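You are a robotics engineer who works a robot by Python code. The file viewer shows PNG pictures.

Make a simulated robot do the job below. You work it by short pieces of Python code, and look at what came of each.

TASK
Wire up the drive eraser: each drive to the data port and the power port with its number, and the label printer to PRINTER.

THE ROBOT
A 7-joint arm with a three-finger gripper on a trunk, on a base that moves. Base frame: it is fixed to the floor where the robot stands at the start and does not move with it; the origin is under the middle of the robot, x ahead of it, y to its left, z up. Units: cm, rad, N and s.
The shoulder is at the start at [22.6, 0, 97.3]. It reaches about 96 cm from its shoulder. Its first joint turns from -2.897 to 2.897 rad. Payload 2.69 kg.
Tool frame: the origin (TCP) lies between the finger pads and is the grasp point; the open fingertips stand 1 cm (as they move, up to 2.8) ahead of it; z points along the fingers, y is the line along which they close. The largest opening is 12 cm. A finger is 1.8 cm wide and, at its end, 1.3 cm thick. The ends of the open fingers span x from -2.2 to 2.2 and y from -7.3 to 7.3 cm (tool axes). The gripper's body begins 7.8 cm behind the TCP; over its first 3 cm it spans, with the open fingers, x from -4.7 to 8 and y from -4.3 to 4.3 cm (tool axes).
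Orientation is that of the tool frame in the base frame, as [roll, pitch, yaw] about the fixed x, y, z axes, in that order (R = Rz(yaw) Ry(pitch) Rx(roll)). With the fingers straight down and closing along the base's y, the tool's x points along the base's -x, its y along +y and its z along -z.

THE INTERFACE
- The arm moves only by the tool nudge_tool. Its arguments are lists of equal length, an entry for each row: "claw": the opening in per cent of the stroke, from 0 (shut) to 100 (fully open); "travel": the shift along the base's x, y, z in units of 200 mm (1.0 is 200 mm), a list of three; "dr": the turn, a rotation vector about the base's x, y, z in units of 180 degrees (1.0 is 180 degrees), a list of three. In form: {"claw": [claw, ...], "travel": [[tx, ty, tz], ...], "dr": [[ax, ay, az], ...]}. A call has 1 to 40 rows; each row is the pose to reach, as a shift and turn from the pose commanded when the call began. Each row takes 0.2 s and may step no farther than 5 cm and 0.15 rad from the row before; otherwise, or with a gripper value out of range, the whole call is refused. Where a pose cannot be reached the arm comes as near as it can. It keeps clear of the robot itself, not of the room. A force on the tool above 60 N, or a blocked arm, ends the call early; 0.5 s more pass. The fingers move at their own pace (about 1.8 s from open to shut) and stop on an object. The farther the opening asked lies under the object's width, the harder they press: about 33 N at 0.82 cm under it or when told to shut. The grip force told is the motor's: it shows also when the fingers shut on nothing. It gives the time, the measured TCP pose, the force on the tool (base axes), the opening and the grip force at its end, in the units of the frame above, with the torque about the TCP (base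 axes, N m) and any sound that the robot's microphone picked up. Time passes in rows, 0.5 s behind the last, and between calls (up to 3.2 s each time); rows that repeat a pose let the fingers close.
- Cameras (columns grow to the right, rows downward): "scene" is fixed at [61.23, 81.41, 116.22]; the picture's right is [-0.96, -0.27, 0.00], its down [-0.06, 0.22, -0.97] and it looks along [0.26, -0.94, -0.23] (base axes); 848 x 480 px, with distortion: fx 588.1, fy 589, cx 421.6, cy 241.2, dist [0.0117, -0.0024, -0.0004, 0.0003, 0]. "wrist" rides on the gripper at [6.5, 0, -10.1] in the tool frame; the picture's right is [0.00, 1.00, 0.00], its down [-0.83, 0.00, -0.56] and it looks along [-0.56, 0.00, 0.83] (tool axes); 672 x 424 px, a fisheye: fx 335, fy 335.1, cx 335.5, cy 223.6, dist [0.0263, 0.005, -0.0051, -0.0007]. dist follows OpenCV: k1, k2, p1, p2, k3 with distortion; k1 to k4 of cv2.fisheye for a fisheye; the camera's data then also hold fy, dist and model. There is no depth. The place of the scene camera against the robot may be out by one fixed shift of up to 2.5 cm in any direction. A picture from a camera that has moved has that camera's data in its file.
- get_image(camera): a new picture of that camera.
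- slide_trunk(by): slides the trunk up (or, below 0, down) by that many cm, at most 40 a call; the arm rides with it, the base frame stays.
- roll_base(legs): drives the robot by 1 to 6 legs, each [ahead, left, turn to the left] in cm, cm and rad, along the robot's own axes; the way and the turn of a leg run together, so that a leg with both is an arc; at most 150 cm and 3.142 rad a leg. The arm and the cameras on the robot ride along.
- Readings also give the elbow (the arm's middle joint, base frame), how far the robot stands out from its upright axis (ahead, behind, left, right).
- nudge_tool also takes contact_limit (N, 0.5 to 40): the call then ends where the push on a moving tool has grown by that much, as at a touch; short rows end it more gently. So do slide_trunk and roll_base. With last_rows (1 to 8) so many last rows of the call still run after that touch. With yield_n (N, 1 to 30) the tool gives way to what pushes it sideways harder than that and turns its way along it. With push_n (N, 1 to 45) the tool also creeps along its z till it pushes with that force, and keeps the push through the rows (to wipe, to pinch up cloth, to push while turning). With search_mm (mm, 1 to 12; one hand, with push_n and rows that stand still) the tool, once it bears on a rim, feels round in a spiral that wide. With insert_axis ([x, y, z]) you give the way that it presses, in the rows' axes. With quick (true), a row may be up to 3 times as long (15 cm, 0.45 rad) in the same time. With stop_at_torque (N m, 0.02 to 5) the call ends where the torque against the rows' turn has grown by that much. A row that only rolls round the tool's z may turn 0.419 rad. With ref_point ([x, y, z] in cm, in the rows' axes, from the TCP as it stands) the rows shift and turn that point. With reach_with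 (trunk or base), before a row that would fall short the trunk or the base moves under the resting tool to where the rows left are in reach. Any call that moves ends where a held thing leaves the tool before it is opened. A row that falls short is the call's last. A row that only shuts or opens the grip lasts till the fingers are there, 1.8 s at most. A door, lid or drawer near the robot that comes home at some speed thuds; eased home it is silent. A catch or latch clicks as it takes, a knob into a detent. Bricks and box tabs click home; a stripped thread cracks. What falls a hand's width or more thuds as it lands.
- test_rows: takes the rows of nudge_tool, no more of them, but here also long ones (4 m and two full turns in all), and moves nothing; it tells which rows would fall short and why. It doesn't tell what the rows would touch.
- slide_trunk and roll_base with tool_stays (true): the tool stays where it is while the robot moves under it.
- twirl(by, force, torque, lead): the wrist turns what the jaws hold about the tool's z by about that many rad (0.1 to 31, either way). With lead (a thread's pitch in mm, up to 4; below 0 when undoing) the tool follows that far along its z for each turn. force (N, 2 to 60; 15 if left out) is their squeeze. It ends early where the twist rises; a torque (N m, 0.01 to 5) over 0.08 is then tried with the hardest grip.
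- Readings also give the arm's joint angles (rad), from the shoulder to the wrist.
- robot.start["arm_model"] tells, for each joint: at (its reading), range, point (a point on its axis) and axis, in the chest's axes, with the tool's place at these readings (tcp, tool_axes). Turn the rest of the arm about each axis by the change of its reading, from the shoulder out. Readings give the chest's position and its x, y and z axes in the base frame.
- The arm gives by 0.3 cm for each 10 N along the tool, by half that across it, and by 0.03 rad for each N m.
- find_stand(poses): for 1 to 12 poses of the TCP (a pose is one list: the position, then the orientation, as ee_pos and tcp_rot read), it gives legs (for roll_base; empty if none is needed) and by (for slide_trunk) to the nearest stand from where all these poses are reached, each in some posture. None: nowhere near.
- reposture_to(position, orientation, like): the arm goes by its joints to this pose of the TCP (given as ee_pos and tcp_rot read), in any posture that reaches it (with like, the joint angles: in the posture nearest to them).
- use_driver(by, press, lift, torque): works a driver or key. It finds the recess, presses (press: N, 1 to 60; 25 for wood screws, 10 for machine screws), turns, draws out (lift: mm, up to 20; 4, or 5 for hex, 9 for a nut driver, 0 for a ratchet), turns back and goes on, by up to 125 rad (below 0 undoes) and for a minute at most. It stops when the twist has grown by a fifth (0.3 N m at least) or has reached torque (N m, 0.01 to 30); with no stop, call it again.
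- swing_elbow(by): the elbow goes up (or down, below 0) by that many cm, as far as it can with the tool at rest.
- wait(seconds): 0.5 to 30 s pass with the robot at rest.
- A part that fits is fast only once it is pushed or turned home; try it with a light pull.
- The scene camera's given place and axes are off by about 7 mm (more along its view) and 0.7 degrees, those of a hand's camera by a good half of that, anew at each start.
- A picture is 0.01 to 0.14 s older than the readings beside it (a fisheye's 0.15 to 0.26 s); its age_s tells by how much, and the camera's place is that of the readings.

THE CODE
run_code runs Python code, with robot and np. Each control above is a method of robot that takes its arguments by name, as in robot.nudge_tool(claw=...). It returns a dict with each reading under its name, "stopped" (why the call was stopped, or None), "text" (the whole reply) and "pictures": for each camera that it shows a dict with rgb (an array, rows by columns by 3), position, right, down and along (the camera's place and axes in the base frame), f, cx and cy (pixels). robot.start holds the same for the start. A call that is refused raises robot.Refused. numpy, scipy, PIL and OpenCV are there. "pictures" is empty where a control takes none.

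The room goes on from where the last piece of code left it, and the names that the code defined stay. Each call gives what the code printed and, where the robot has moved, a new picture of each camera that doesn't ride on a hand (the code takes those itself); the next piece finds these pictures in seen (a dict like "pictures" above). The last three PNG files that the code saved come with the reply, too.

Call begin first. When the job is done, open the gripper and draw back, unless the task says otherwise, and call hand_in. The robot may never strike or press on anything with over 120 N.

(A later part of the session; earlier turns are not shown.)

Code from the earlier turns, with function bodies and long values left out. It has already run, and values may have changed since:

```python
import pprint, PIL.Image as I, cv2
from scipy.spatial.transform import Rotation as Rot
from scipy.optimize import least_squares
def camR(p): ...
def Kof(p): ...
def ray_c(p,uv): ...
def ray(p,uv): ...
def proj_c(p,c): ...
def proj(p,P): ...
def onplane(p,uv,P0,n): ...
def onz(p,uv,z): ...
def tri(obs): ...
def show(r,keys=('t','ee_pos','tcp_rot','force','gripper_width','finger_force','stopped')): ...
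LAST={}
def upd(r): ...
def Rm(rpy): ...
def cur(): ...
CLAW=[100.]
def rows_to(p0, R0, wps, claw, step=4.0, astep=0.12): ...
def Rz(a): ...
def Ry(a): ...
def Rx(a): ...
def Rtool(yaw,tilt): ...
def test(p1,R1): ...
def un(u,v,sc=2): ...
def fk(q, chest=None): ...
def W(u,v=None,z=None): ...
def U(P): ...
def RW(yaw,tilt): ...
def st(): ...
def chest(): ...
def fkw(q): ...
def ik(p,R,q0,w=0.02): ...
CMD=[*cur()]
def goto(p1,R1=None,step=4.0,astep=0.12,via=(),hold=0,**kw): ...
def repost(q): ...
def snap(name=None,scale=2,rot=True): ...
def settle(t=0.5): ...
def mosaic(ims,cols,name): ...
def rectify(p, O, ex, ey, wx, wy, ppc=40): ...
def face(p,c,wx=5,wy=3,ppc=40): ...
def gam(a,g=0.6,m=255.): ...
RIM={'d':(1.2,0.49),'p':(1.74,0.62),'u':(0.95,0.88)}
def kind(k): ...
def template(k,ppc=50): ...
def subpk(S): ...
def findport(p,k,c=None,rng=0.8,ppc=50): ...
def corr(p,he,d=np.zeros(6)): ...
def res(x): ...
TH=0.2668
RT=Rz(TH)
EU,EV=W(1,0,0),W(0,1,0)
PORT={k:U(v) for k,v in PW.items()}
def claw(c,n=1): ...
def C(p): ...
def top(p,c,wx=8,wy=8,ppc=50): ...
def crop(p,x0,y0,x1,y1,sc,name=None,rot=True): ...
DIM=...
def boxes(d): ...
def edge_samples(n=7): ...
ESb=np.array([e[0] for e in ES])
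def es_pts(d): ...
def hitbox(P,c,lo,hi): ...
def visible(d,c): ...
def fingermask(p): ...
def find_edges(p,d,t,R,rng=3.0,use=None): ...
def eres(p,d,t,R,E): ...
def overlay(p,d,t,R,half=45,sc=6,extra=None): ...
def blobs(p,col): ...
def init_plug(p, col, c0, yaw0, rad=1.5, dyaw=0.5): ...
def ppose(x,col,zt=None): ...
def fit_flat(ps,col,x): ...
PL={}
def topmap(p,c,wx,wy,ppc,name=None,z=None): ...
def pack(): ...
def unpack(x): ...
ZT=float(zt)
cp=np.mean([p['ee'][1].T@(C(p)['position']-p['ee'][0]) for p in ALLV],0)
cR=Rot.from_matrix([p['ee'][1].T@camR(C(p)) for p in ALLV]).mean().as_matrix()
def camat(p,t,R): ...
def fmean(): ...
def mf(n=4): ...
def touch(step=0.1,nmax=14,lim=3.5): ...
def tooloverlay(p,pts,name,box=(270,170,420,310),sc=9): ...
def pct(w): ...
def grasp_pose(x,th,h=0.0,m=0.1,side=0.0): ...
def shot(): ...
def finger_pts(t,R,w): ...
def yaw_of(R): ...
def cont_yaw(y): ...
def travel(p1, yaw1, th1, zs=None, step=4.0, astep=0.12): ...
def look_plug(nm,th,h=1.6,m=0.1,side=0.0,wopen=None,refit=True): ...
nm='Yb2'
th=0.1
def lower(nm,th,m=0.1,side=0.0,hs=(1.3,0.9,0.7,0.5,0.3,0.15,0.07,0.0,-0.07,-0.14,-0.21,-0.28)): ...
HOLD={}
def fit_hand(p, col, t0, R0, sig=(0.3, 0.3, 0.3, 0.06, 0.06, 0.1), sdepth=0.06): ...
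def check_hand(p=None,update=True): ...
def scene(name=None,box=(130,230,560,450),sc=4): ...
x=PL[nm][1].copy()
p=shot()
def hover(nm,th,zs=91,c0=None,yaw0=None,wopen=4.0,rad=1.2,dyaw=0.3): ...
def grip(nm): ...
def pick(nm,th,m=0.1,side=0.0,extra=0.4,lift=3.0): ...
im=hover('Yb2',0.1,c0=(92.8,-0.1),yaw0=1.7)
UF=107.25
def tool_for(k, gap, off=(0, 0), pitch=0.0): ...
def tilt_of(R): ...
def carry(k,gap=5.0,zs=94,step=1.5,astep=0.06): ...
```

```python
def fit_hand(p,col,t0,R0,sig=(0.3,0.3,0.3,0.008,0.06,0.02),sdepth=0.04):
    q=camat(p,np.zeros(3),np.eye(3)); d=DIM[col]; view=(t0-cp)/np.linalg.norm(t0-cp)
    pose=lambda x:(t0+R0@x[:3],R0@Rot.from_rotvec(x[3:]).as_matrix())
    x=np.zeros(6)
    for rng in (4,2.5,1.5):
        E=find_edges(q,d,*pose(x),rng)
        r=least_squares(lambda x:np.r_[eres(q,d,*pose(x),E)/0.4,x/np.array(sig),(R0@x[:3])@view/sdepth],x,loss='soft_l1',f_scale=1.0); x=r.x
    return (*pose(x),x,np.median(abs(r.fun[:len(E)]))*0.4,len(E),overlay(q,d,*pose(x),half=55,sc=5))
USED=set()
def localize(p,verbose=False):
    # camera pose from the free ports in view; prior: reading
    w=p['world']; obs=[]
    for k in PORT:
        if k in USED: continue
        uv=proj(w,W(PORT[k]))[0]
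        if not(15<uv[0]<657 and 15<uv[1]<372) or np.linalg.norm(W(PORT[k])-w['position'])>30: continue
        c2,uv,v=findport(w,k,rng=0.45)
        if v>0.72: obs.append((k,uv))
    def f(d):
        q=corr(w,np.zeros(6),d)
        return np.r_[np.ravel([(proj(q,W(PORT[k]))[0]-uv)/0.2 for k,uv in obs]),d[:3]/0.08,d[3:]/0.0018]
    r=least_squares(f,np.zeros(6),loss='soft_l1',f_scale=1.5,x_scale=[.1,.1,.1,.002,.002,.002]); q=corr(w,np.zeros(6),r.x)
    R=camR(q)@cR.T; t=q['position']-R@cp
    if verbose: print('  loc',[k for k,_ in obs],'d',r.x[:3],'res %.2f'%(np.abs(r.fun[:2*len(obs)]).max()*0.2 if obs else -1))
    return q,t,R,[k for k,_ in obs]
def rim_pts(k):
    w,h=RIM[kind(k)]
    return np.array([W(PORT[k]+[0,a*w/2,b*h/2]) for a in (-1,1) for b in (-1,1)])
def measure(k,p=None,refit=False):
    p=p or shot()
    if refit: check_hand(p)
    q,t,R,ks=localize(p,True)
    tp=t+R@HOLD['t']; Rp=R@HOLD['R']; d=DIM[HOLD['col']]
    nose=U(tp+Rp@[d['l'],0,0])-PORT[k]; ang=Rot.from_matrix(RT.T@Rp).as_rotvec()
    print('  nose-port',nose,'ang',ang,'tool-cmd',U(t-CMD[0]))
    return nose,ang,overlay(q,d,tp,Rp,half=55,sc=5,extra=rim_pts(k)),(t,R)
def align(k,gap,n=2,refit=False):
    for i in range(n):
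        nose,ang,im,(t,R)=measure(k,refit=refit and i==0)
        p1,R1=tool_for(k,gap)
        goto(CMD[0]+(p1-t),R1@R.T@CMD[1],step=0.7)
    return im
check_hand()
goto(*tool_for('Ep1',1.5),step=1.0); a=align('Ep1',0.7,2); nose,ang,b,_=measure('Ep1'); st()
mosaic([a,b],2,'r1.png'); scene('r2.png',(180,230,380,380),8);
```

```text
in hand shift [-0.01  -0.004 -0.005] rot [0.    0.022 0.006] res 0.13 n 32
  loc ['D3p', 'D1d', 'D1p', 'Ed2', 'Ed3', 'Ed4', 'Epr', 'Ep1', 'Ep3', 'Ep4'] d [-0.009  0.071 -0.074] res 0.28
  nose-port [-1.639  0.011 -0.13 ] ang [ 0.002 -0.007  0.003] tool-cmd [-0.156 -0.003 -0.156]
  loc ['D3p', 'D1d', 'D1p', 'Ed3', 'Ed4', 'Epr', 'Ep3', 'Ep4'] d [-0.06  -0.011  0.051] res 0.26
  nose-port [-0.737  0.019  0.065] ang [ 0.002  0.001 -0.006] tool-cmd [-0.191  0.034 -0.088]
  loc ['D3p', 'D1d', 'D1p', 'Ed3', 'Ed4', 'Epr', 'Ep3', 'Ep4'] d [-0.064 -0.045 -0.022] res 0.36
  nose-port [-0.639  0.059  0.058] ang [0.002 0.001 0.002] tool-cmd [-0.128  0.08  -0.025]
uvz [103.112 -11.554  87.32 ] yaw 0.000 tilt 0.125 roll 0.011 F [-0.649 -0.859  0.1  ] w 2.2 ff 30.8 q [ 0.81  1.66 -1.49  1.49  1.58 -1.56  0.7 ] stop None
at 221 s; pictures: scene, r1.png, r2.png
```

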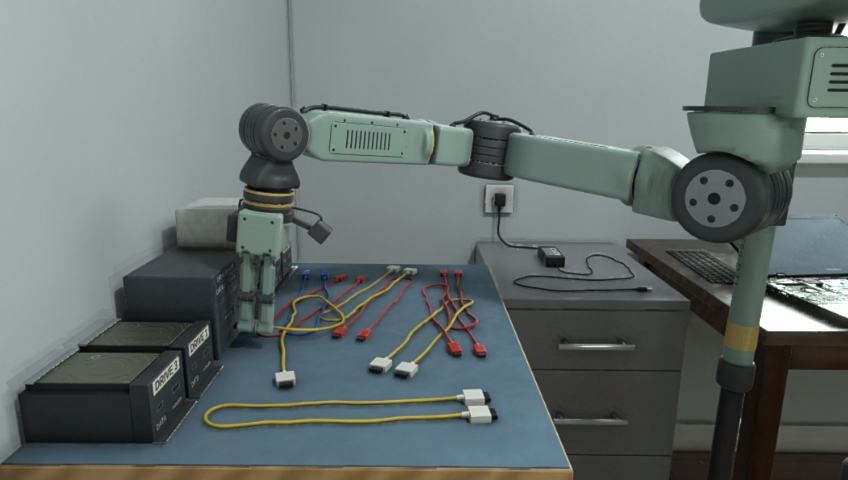

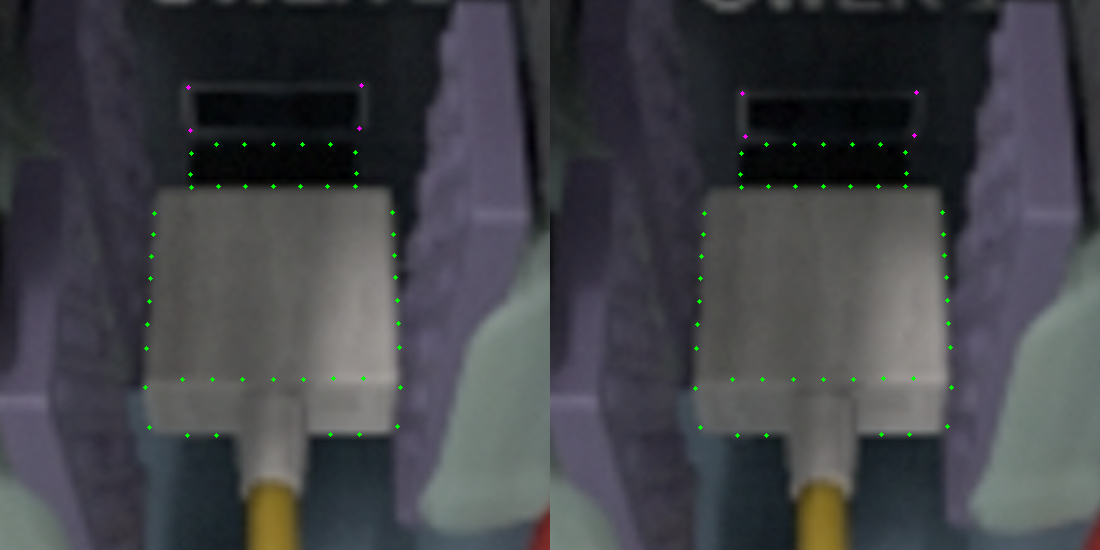

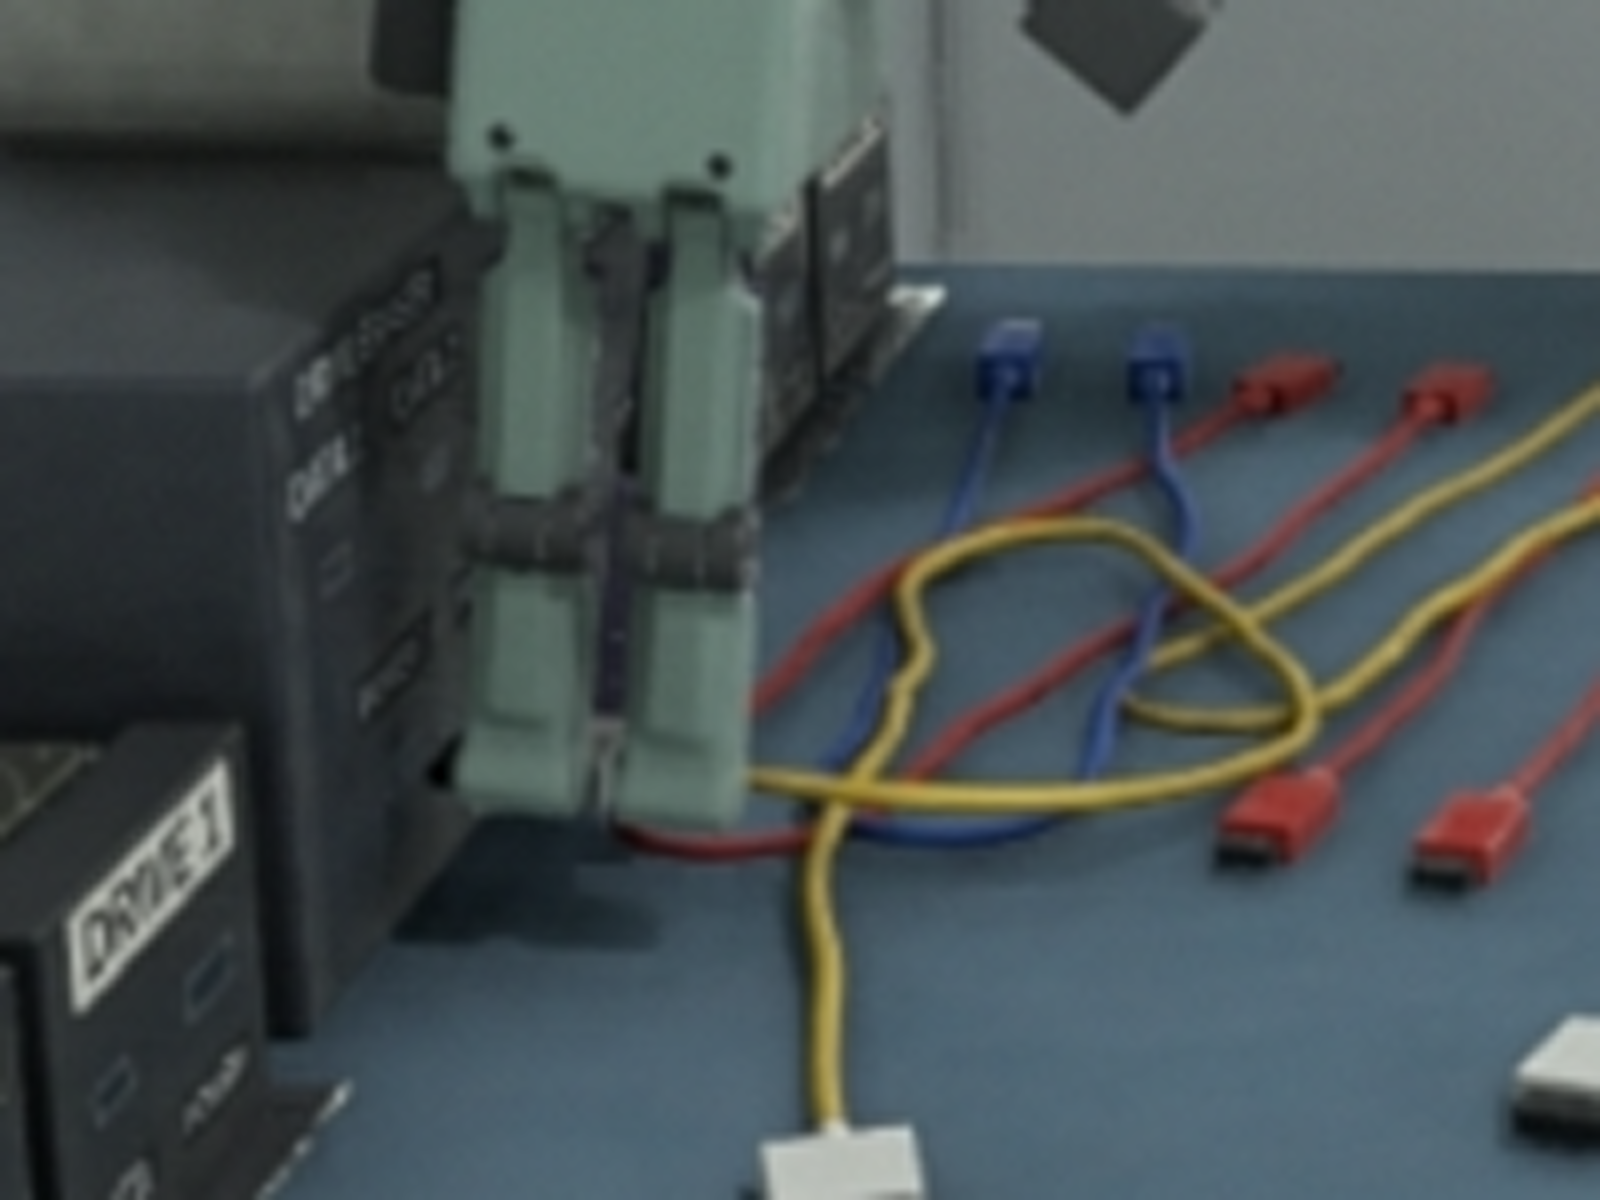

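```python
def sounds(r):
    return [l for l in r['text'].split('\n') if any(w in l.lower() for w in ('sound','heard','click','thud','microph','crack'))]
def advance(n,step=0.1,lim=4.0,dirn=None):
    out=[]
    for i in range(n):
        r=goto(CMD[0]+step*(EU if dirn is None else dirn)); sn=sounds(r); f=mf(4); sn+=sounds(LAST)
        print('cmd',U(CMD[0]),'meas',U(cur()[0]),'F',f,sn); out.append(f)
        if abs(f[0])>lim or abs(f[2])>lim+2 or abs(f[1])>lim+2: break
    return out
goto(CMD[0]+W(0.3,-0.08,-0.05)); nose,ang,a,_=measure('Ep1')
advance(8,lim=3); nose,ang,b,_=measure('Ep1',refit=True)
mosaic([a,b],2,'r1.png')
```

```text
loc ['D3p', 'D1d', 'D1p', 'Ed3', 'Ed4', 'Epr', 'Ep3', 'Ep4'] d [0.069 0.076 0.049] res 0.39
  nose-port [-0.336 -0.046  0.058] ang [ 0.002 -0.001  0.003] tool-cmd [-0.13   0.054  0.016]
cmd [103.623 -11.699  87.378] meas [103.46  -11.608  87.38 ] F [ 0.467  0.038 -0.08 ] []
cmd [103.723 -11.699  87.378] meas [103.607 -11.679  87.39 ] F [-0.16   0.137 -0.17 ] []
cmd [103.823 -11.699  87.378] meas [103.722 -11.638  87.37 ] F [ 0.004 -0.136 -1.05 ] []
cmd [103.923 -11.699  87.378] meas [103.75  -11.687  87.35 ] F [-1.217 -0.092 -2.42 ] []
cmd [104.023 -11.699  87.378] meas [103.808 -11.588  87.3  ] F [-2.069 -0.098 -0.52 ] []
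cmd [104.123 -11.699  87.378] meas [104.015 -11.625  87.34 ] F [-4.458  0.265 -0.48 ] []
in hand shift [-0.076 -0.004  0.019] rot [0.001 0.083 0.007] res 0.32 n 28
  loc ['D3p', 'D1d', 'D1p', 'Ed3', 'Ed4', 'Ep3', 'Ep4'] d [-0.137 -0.019  0.096] res 0.22
  nose-port [ 0.112 -0.044 -0.046] ang [0.003 0.065 0.003] tool-cmd [-0.2    0.056 -0.043]
at 231 s; pictures: scene, r1.png
```

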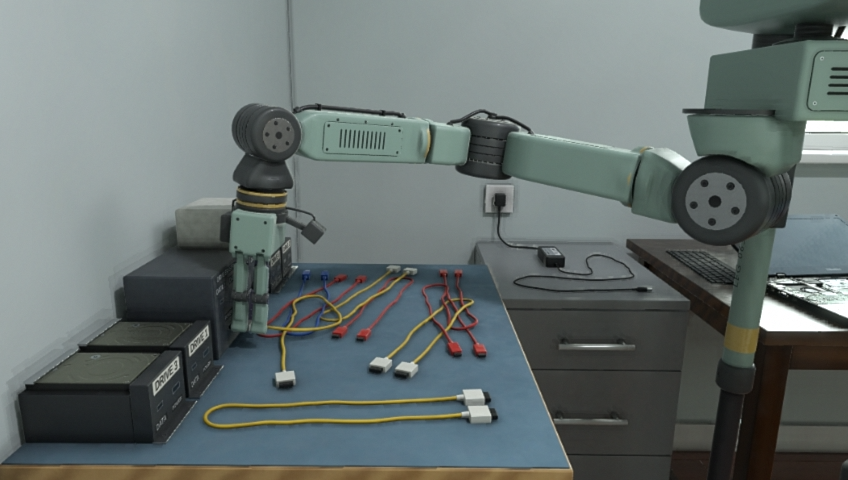

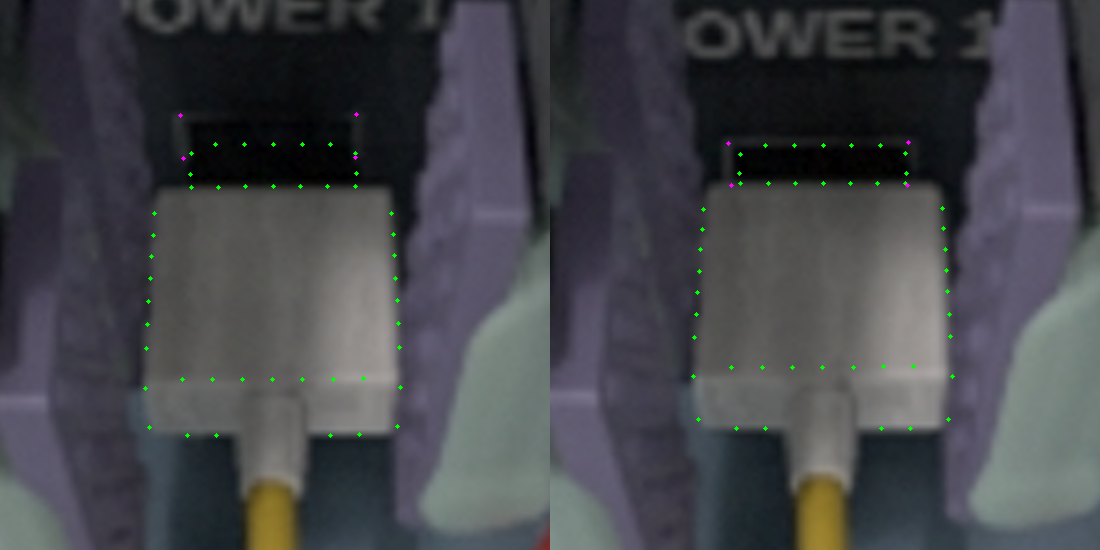

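```python
goto(CMD[0]+W(0,0,-0.08)); print(mf())
advance(6,lim=11); nose,ang,b,_=measure('Ep1',refit=True)
I.fromarray(b).save('r1.png')
```

```text
[-4.548 -0.105 -0.45 ]
cmd [104.223 -11.699  87.298] meas [104.04 -11.61  87.33] F [-6.44   0.257  1.29 ] []
cmd [104.323 -11.699  87.298] meas [104.018 -11.615  87.43 ] F [-7.354  0.175  1.74 ] []
cmd [104.423 -11.699  87.298] meas [104.071 -11.609  87.43 ] F [-8.692 -0.662  1.35 ] []
cmd [104.523 -11.699  87.298] meas [104.143 -11.535  87.38 ] F [-10.697  -0.943   1.03 ] []
cmd [104.623 -11.699  87.298] meas [104.386 -11.56   87.41 ] F [-8.931 -0.627  1.12 ] []
cmd [104.723 -11.699  87.298] meas [104.455 -11.496  87.24 ] F [-9.079 -0.712 -0.47 ] []
in hand shift [-0.001 -0.028 -0.003] rot [-0.     0.008 -0.011] res 0.11 n 24
  loc ['D3p', 'D1d', 'D1p', 'Ed3', 'Ed4', 'Ep3', 'Ep4'] d [-0.026 -0.008  0.112] res 0.17
  nose-port [ 0.689 -0.008 -0.008] ang [ 0.001 -0.004 -0.016] tool-cmd [-0.289  0.136  0.055]
at 241 s; pictures: scene, r1.png
```

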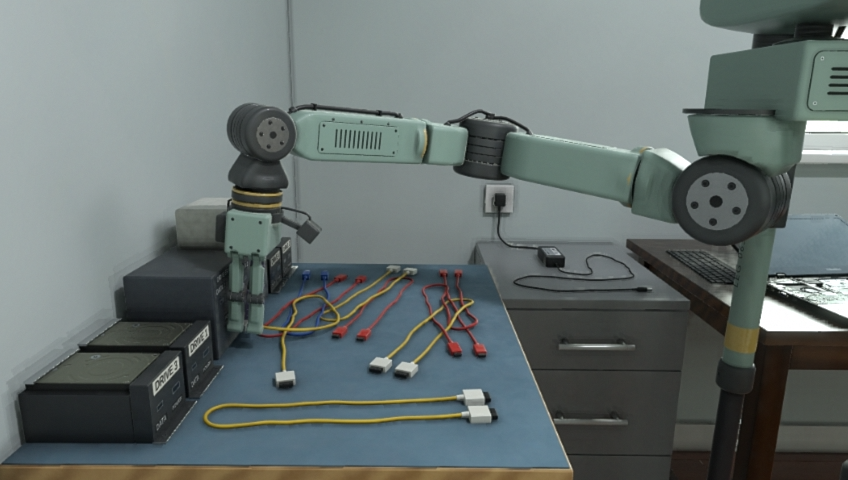

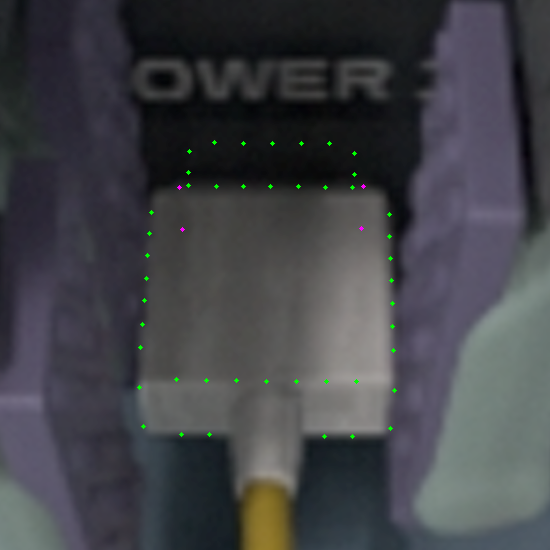

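```python
advance(6,lim=16); nose,ang,b,_=measure('Ep1',refit=True)
I.fromarray(b).save('r1.png'); print(LAST['text'])
```

```text
cmd [104.823 -11.699  87.298] meas [104.521 -11.556  87.42 ] F [-9.052  0.94   1.09 ] ['heard: snap']
cmd [104.923 -11.699  87.298] meas [104.543 -11.551  87.43 ] F [-9.983  0.987 -0.3  ] []
cmd [105.023 -11.699  87.298] meas [104.553 -11.554  87.43 ] F [-13.359  -0.63    1.56 ] []
cmd [105.123 -11.699  87.298] meas [104.565 -11.547  87.44 ] F [-16.17   -1.168   1.53 ] []
in hand shift [-0.007 -0.026 -0.012] rot [-0.001  0.014 -0.01 ] res 0.12 n 24
  loc ['D3p', 'D1d', 'D1p', 'Ed3', 'Ed4', 'Ep3', 'Ep4'] d [-0.131 -0.035  0.002] res 0.17
  nose-port [ 0.847 -0.011 -0.024] ang [-0.001  0.007 -0.01 ] tool-cmd [-0.511  0.115  0.072]
t: 246.2
ee_pos: [103.91, 16.43, 87.44]
tcp_rot: [3.135, 0.11, -2.87]
force: [-14.4, -4.6, 2.1]
mean force: [-15.27, -5.4, 1.78]
moment: [-0.13, 0.36, 0.05]
gripper_width: 2.2
finger_force: 30.5
joint angles: [0.763, 1.674, -1.506, 1.401, 1.6, -1.56, 0.651]
elbow: [77.08, -10.83, 107.6]
trunk travel left (down, up): [-61.4, -0.1]
robot x, y, heading: [22.37, -3.68, 0.276]
stands out: [87.9, 30.6, 30.6, 30.6]
chest position: [34.07, -0.02, 103.49]
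chest axes: [[0.9614, 0.275, 0.0011], [-0.275, 0.9614, 0.0001], [-0.0011, -0.0004, 1.0]]
stops so far: 1
at 246 s; pictures: scene, r1.png
```

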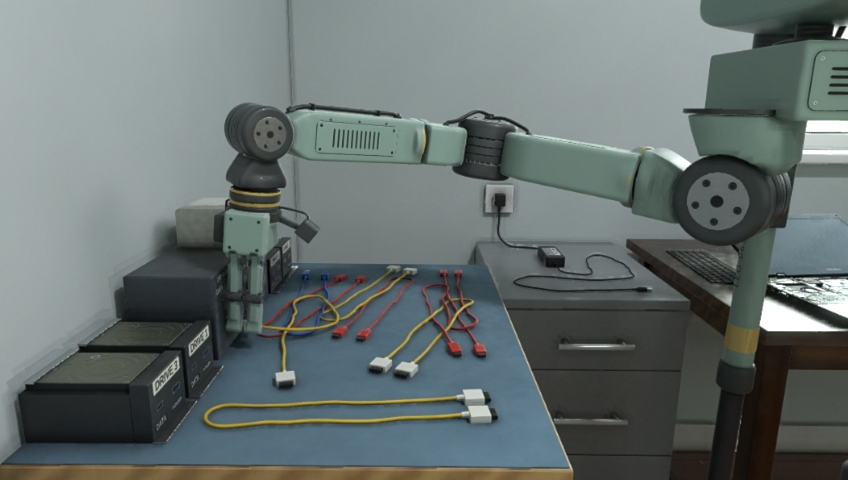

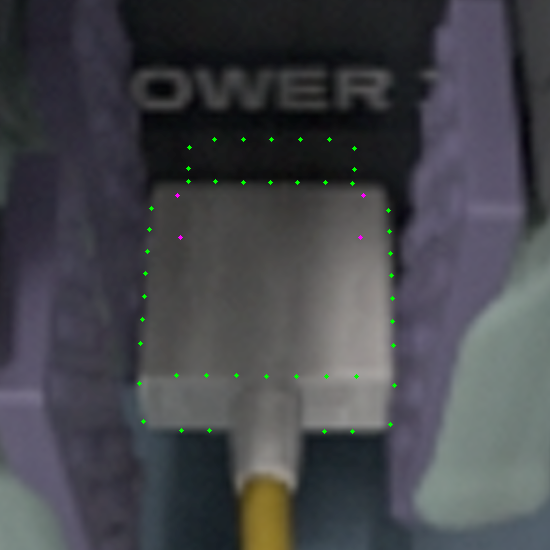

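```python
def unload(n=5,target=0.0):
    for i in range(n):
        f=mf(4)
        if abs(f[0]-target)<0.8 and abs(f[1])<1.0 and abs(f[2])<1.0: break
        goto(CMD[0]+W(np.clip([(f[0]-target)/45,f[1]/70,f[2]/45],-0.3,0.3)))
    return f
def release(k,pull=True):
    print('unloaded',unload()); u0=U(cur()[0])[0]
    if pull:
        for i in range(4):
            goto(CMD[0]-0.05*EU); f=mf(4); sn=sounds(LAST)
            if f[0]>2.5: break
        print('pull',f,'moved %.2f'%(U(cur()[0])[0]-u0),sn)
        goto(CMD[0]+(0.05*(i+1)+0.03)*EU); print(mf())
    claw(pct(DIM[HOLD['col']]['W']+0.6),2); USED.add(k)
    goto(CMD[0]+W(-0.25,0,0.0)); goto(CMD[0]+W(-0.1,0,1.6),step=0.6); goto(CMD[0]+W(-1.5,0,1.5),step=1); st()
def seated(k,col,p=None):
    p=p or shot(); q,t,R,ks=localize(p,True); d=DIM[col]
    t0=W(PORT[k]); pose=lambda x:(t0+W(x[0],x[1],0),RT)
    x=np.zeros(2)
    for rng in (3,2):
        E=find_edges(q,d,*pose(x),rng,use=ESb==0)
        r=least_squares(lambda x:eres(q,d,*pose(x),E),x,loss='cauchy',f_scale=0.5); x=r.x
    print(k,'body front vs face (u,v)',x,'n',len(E))
    return overlay(q,d,*pose(x),half=55,sc=5)
release('Ep1'); I.fromarray(seated('Ep1','w')).save('r1.png'); snap('r2.png');
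```

```text
unloaded [0.394 1.136 0.   ]
pull [ 3.336  0.56  -0.23 ] moved -0.01 []
[0.388 0.205 0.09 ]
uvz [102.726 -11.676  90.42 ] yaw 0.001 tilt 0.128 roll 0.008 F [-0.202 -0.359 -0.3  ] w 2.8 ff 0.1 q [ 0.82  1.72 -1.47  1.49  1.64 -1.58  0.7 ] stop None
  loc ['D3d', 'D3p', 'D1d', 'D1p', 'Ed3', 'Ed4', 'Epr', 'Ep3', 'Ep4'] d [0.012 0.053 0.003] res 0.16
Ep1 body front vs face (u,v) [-0.     0.001] n 30
at 259 s; pictures: scene, r1.png, r2.png
```

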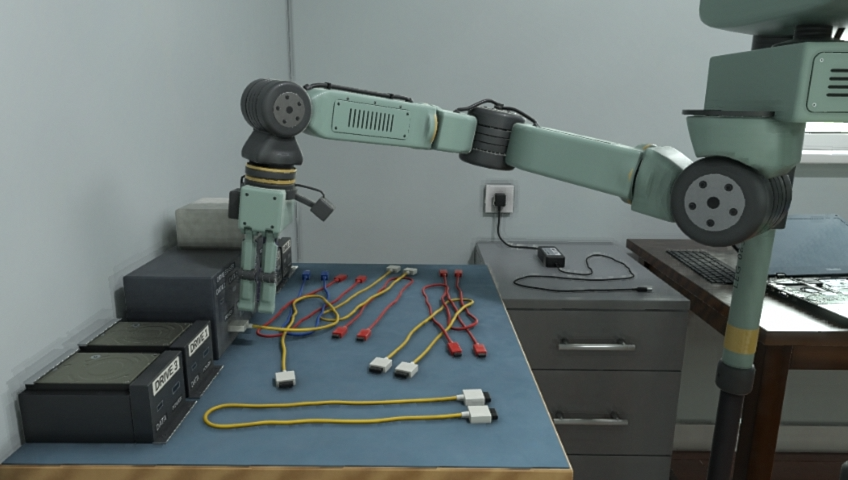

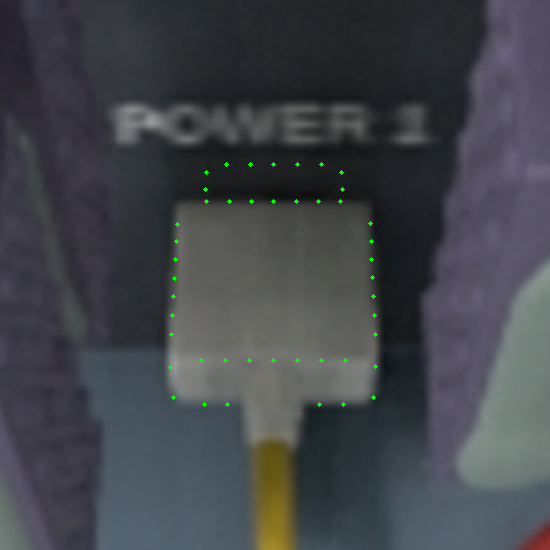

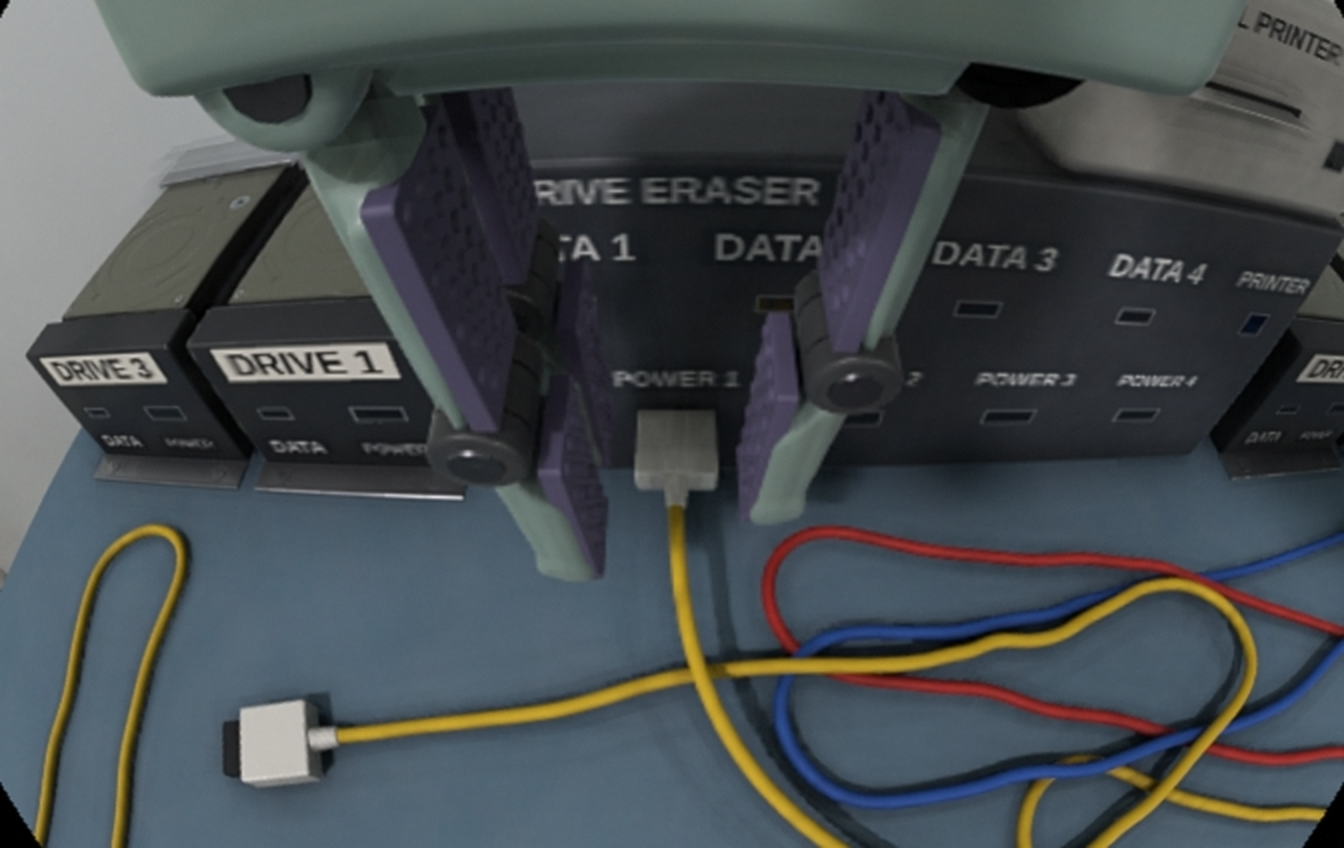

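```python
goto(CMD[0]+W(-4,0,2))
im=hover('Yb1',0.08,zs=92,c0=(97.3,-0.3),yaw0=1.62); I.fromarray(im).save('r1.png')
mosaic(pick('Yb1',0.08,m=0.08),2,'r2.png')
```

```text
Yb1 guess [97.246  0.799  1.62 ] init [97.116  0.61   1.84 ] 0.80 fit [97.146  0.446  1.845] res 0.34 n 54
Yb1 was [97.146  0.446  1.845] now [97.049  0.493  1.861] res 0.18 n 45
uvz [97.968 -2.041 86.81 ] yaw 1.844 tilt 0.082 roll 0.006 F [-0.649  0.281 -0.4  ] w 4.01 ff 0.0 q [ 0.7   1.61 -1.43  1.56  1.68 -1.67 -0.96] stop None
touch at h=0.07 [0.104 0.003 1.24 ]
uvz [97.752 -1.733 85.15 ] yaw 1.859 tilt 0.083 roll 0.006 F [-0.64  -0.447 -0.1  ] w 2.18 ff 30.2 q [ 0.7   1.58 -1.45  1.57  1.65 -1.65 -0.96] stop None
gripped [97.096  0.368  1.836] f [ 0.087 -0.024  0.07 ] in tool [-2.257 -0.051  2.673] res 0.19 n 38
uvz [97.764 -1.84  88.04 ] yaw 1.859 tilt 0.083 roll 0.006 F [ 0.947  0.052 -0.1  ] w 2.18 ff 30.5 q [ 0.7   1.61 -1.42  1.56  1.68 -1.68 -0.97] stop None
in hand shift [ 0.013 -0.001 -0.024] rot [-0.003  0.024 -0.011] res 0.13 n 37
at 286 s; pictures: scene, r1.png, r2.png
```

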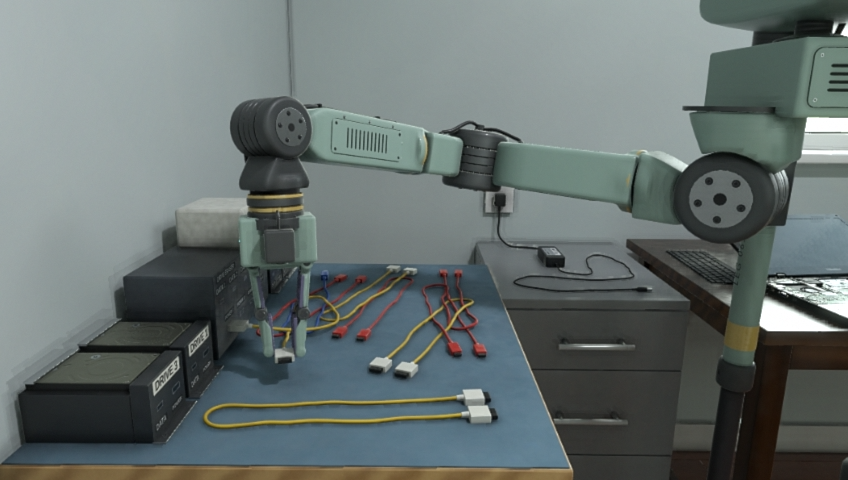

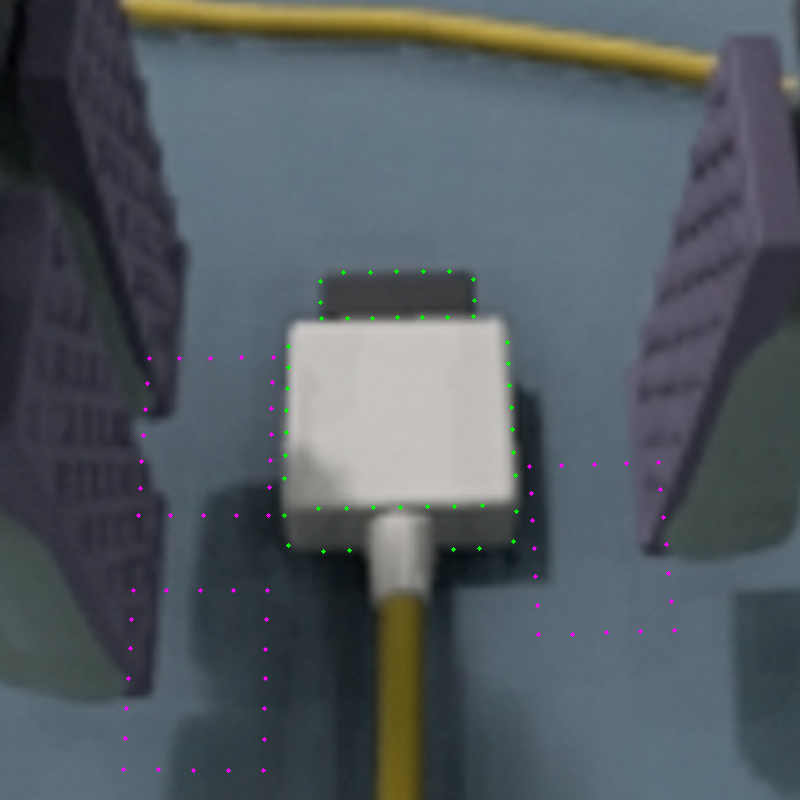

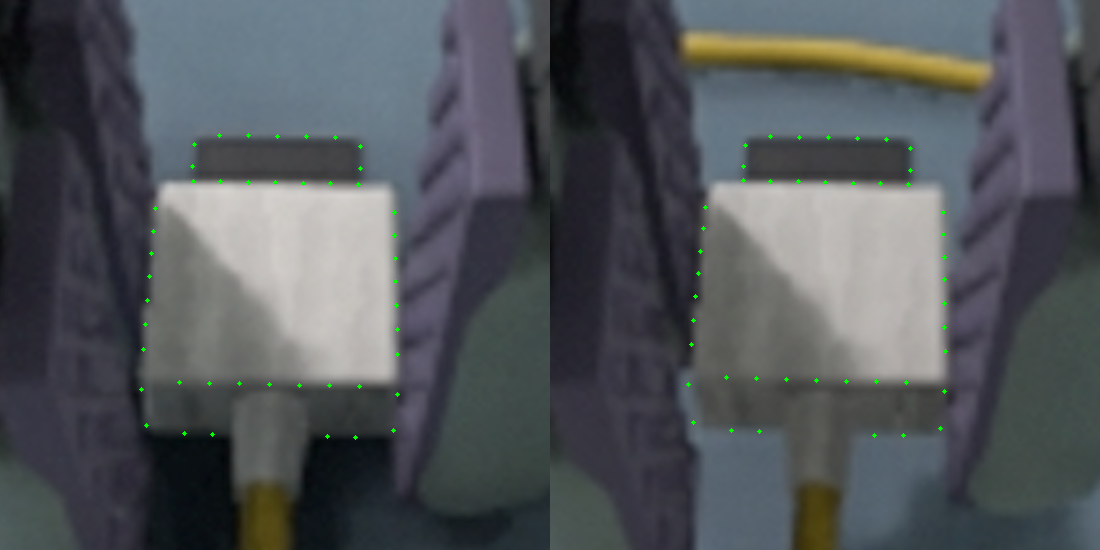

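```python
def pick(nm,th,m=0.1,side=0.0,extra=0.4,lift=3.0):
    col=PL[nm][0]
    claw(pct(DIM[col]['W']+extra))
    h,f=lower(nm,th,m,side)
    if h>0.25 or f==0: 
        goto(CMD[0]+[0,0,0.3]); print('blocked high'); HOLD.clear(); return [look_plug(nm,th,refit=False)[1][125:675,125:675]]*2
    CMD[0]=CMD[0]-[0,0,h+f/40]
    goto(*grasp_pose(PL[nm][1],th,0.08,m,side))
    p,im=look_plug(nm,th,m=m,side=side)
    goto(*grasp_pose(PL[nm][1],th,0.04,m,side))
    a=grip(nm)
    goto(CMD[0]+[0,0,0.6],step=0.2); goto(CMD[0]+[0,0,lift-0.6],step=0.5); st(); b=check_hand()
    return [a,b]
def approach(k):
    goto(*tool_for(k,1.6),step=1.0); a=check_hand(); align(k,1.0,1); align(k,0.35,1); align(k,0.2,1)
    nose,ang,b,_=measure(k); return nose,[a,b]
def insert(k,nose,fmax=15.0,nmax=22):
    goto(CMD[0]-W(0,nose[1],nose[2])*0.8); u0=U(cur()[0])[0]-nose[0]; snapd=False; l=DIM[HOLD['col']]['l']
    f=np.zeros(3)
    for i in range(nmax):
        dv=np.clip(f[1]/70,-.05,.05) if abs(f[1])>0.7 else 0; dz=np.clip(f[2]/35,-.07,.07) if abs(f[2])>0.7 else 0
        r=goto(CMD[0]+W(0.08,dv,dz)); sn=sounds(r); f=mf(4); sn+=sounds(LAST)
        dep=U(cur()[0])[0]-u0
        print('  depth %.2f F'%dep,f,sn)
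        if any('snap' in x or 'click' in x for x in sn): snapd=True
        if snapd and -f[0]>12: break
        if -f[0]>fmax or (dep<0.1 and -f[0]>8): break
    return snapd
carry('D1p',zs=91)
nose,ims=approach('D1p'); mosaic(ims,2,'r1.png')
ok=insert('D1p',nose); print(ok); nose,ang,b,_=measure('D1p',refit=True); I.fromarray(b).save('r2.png')
```

```text
uvz [98.834 -2.247 90.93 ] yaw 0.036 tilt 0.111 roll 0.010 F [-0.78   0.939 -0.2  ] w 2.18 ff 30.1 q [ 0.72  1.73 -1.45  1.62  1.66 -1.6   0.9 ] stop None
F [ 0.14  -0.018 -0.48 ]
uvz [98.829 -2.266 87.4  ] yaw 0.036 tilt 0.111 roll 0.010 F [-0.219 -0.044  0.4  ] w 2.18 ff 30.4 q [ 0.73  1.7  -1.5   1.65  1.62 -1.56  0.9 ] stop None
in hand shift [-0.024 -0.005  0.01 ] rot [-0.001  0.03   0.005] res 0.23 n 29
  loc ['D3d', 'D3p', 'D1p', 'Ed1', 'Ed2', 'Ed3', 'Ep2', 'Ep3'] d [ 0.021  0.01  -0.038] res 0.38
  nose-port [-1.73   0.118  0.003] ang [0.002 0.002 0.018] tool-cmd [-0.103  0.101 -0.04 ]
  loc ['D3d', 'D3p', 'D1p', 'Ed1', 'Ed2', 'Ed3', 'Ep2', 'Ep3'] d [-0.077 -0.086  0.012] res 0.33
  nose-port [-0.941  0.044  0.021] ang [ 0.003 -0.006 -0.003] tool-cmd [-0.057  0.149 -0.037]
  loc ['D3d', 'D3p', 'Ed1', 'Ed2', 'Ed3', 'Ep2', 'Ep3'] d [-0.1   -0.016  0.008] res 0.33
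  nose-port [-0.366 -0.029 -0.007] ang [ 0.003  0.004 -0.003] tool-cmd [-0.064  0.12  -0.03 ]
  loc ['D3d', 'D3p', 'Ed1', 'Ed2', 'Ed3', 'Ep2', 'Ep3'] d [ 0.059 -0.051 -0.108] res 0.28
  nose-port [-0.175  0.077 -0.017] ang [ 0.003  0.003 -0.002] tool-cmd [-0.03   0.199 -0.036]
  depth 0.07 F [-0.178 -0.159 -0.21 ] []
  depth 0.14 F [-0.325 -0.202 -2.29 ] []
  depth 0.14 F [-0.439  0.027 -0.25 ] []
  depth 0.05 F [-2.075 -0.387 -0.29 ] []
  depth 0.26 F [-2.913 -0.531 -0.32 ] []
  depth 0.31 F [-4.756 -0.068 -0.11 ] []
  depth 0.31 F [-5.699  0.656 -0.24 ] []
  depth 0.36 F [-7.313  0.174 -0.16 ] []
  depth 0.35 F [-7.623  1.202 -0.29 ] []
  depth 0.48 F [-9.984  0.148 -0.12 ] []
  depth 0.48 F [-9.756  0.261  0.11 ] []
  depth 0.52 F [-11.085   1.164  -0.42 ] []
  depth 0.65 F [-9.431  1.717 -0.24 ] []
  depth 0.65 F [-9.313  1.654 -0.38 ] []
  depth 0.83 F [-9.124 -0.005 -0.09 ] ['heard: snap']
  depth 0.78 F [-9.311 -0.233 -0.25 ] []
  depth 0.79 F [-11.532  -0.964   0.02 ] []
  depth 0.80 F [-14.494   0.489   1.51 ] []
True
in hand shift [-0.005 -0.014  0.004] rot [-0.003 -0.012  0.   ] res 0.10 n 23
  loc ['D3d', 'D3p', 'Ed1', 'Ed2', 'Ep2', 'Ep3'] d [ 0.055 -0.067 -0.027] res 0.25
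  nose-port [ 0.84  -0.024 -0.016] ang [-0.007 -0.029  0.002] tool-cmd [-0.45   0.096  0.021]
at 326 s; pictures: scene, r1.png, r2.png
```

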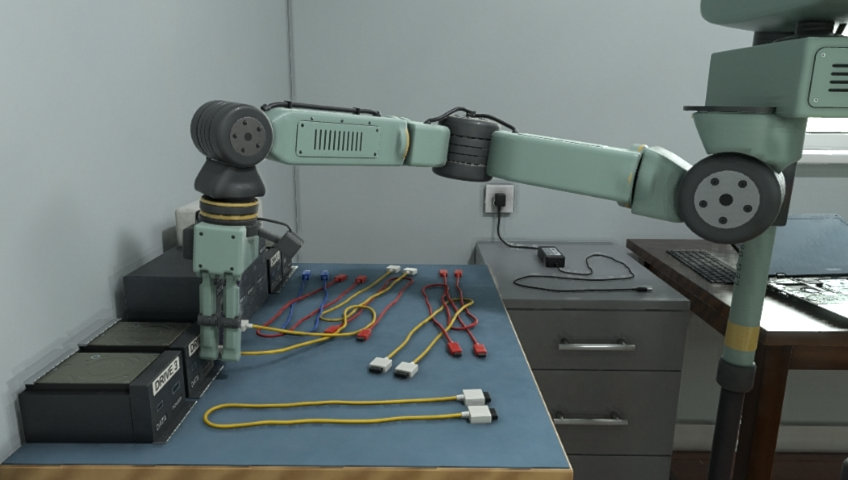

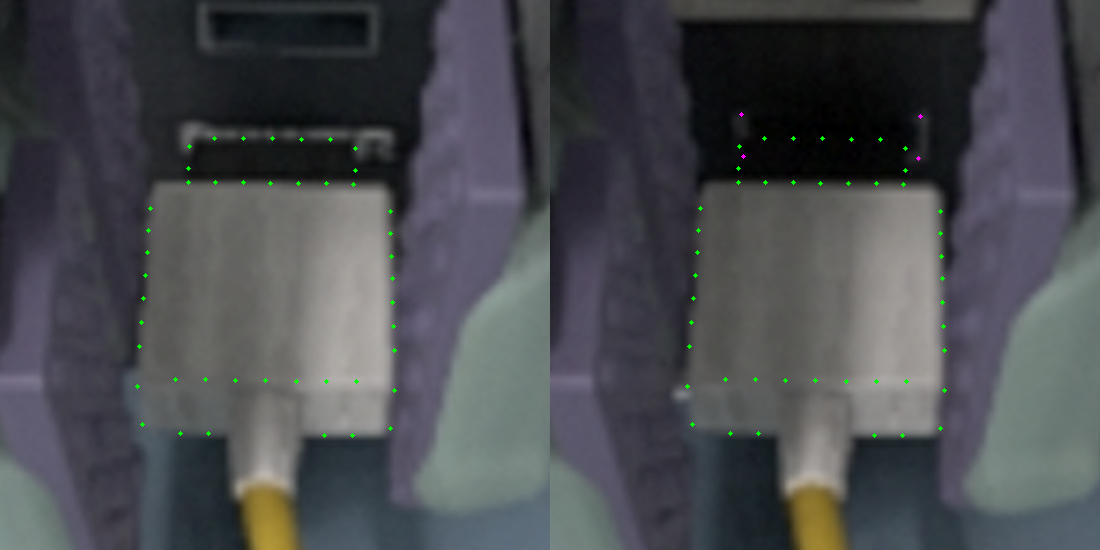

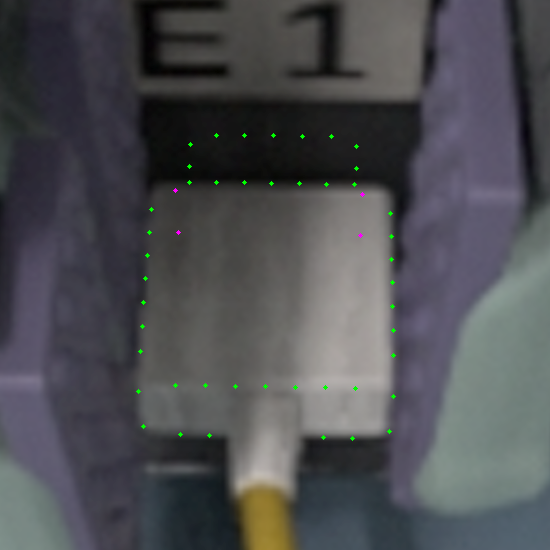

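```python
release('D1p'); I.fromarray(seated('D1p','w')).save('r1.png')
def overview(name='r2.png'):
    goto(CMD[0]+W(-4,0,3)); CLAW[0]=100
    ps=[]
    for v in (-8,-32):
        travel(W(84,v,103),0,-0.08,zs=100); claw(100); ps.append(shot()['world'])
    c=(87,-19); wx,wy,ppc=72,44,24
    ims=[];ws=[]
    for p in ps:
        q=dict(p); m=np.ones(p['rgb'].shape,np.uint8)*255; m[FMASK]=0; q['rgb']=m
        a=top(p,np.array([c[0],c[1],ZT+0.6]),wx,wy,ppc).astype(float); w=top(q,np.array([c[0],c[1],ZT+0.6]),wx,wy,ppc)[...,0]>250
        vv=c[1]-(np.arange(a.shape[1])-a.shape[1]/2)/ppc
        ims.append(a); ws.append(w/(1+abs(vv-U(p['position'])[1]))[None,:])
    sel=np.argmax(ws,0); im=gam(np.where(sel[...,None]==0,ims[0],ims[1]),0.85)
    for u in range(70,110,5):
        y=int((c[0]-u)*ppc+im.shape[0]/2); cv2.putText(im,'%d'%u,(2,y+4),0,0.55,(0,255,0),1)
        for v in range(-50,20,5):
            x=int((c[1]-v)*ppc+im.shape[1]/2); cv2.drawMarker(im,(x,y),(255,255,255),cv2.MARKER_CROSS,8,1)
            if u==70: cv2.putText(im,'%d'%v,(x-12,im.shape[0]-6),0,0.55,(0,255,0),1)
    I.fromarray(im).save(name); return ps
FM=np.zeros((424,672),np.uint8)
for poly in ([(90,0),(1260,0),(1215,100),(130,105)],[(200,90),(380,80),(320,190),(410,350),(385,430),(380,470),(360,545),(290,530),(190,425),(120,410),(100,360)],[(950,70),(1110,80),(1210,290),(1180,350),(1130,360),(1035,485),(975,485),(952,400),(1050,245),(1010,110)]):
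    cv2.fillPoly(FM,[(np.array(poly)/2).astype(np.int32)],1)
FMASK=cv2.dilate(FM,np.ones((5,5),np.uint8))[::-1,::-1]>0
OV=overview()
```

```text
unloaded [-0.787  0.609 -0.34 ]
pull [ 2.872  1.786 -0.72 ] moved -0.01 []
[-0.679  0.435  0.31 ]
uvz [102.962  -2.431  90.68 ] yaw 0.020 tilt 0.111 roll 0.001 F [-0.728 -0.008  0.2  ] w 2.79 ff 0.0 q [ 0.64  1.73 -1.48  1.45  1.64 -1.6   0.81] stop None
  loc ['D3d', 'D3p', 'Ed1', 'Ed2', 'Ed3', 'Ep2', 'Ep3'] d [-0.05   0.01   0.033] res 0.23
D1p body front vs face (u,v) [-0.017 -0.03 ] n 32
at 346 s; pictures: scene, r1.png, r2.png
```

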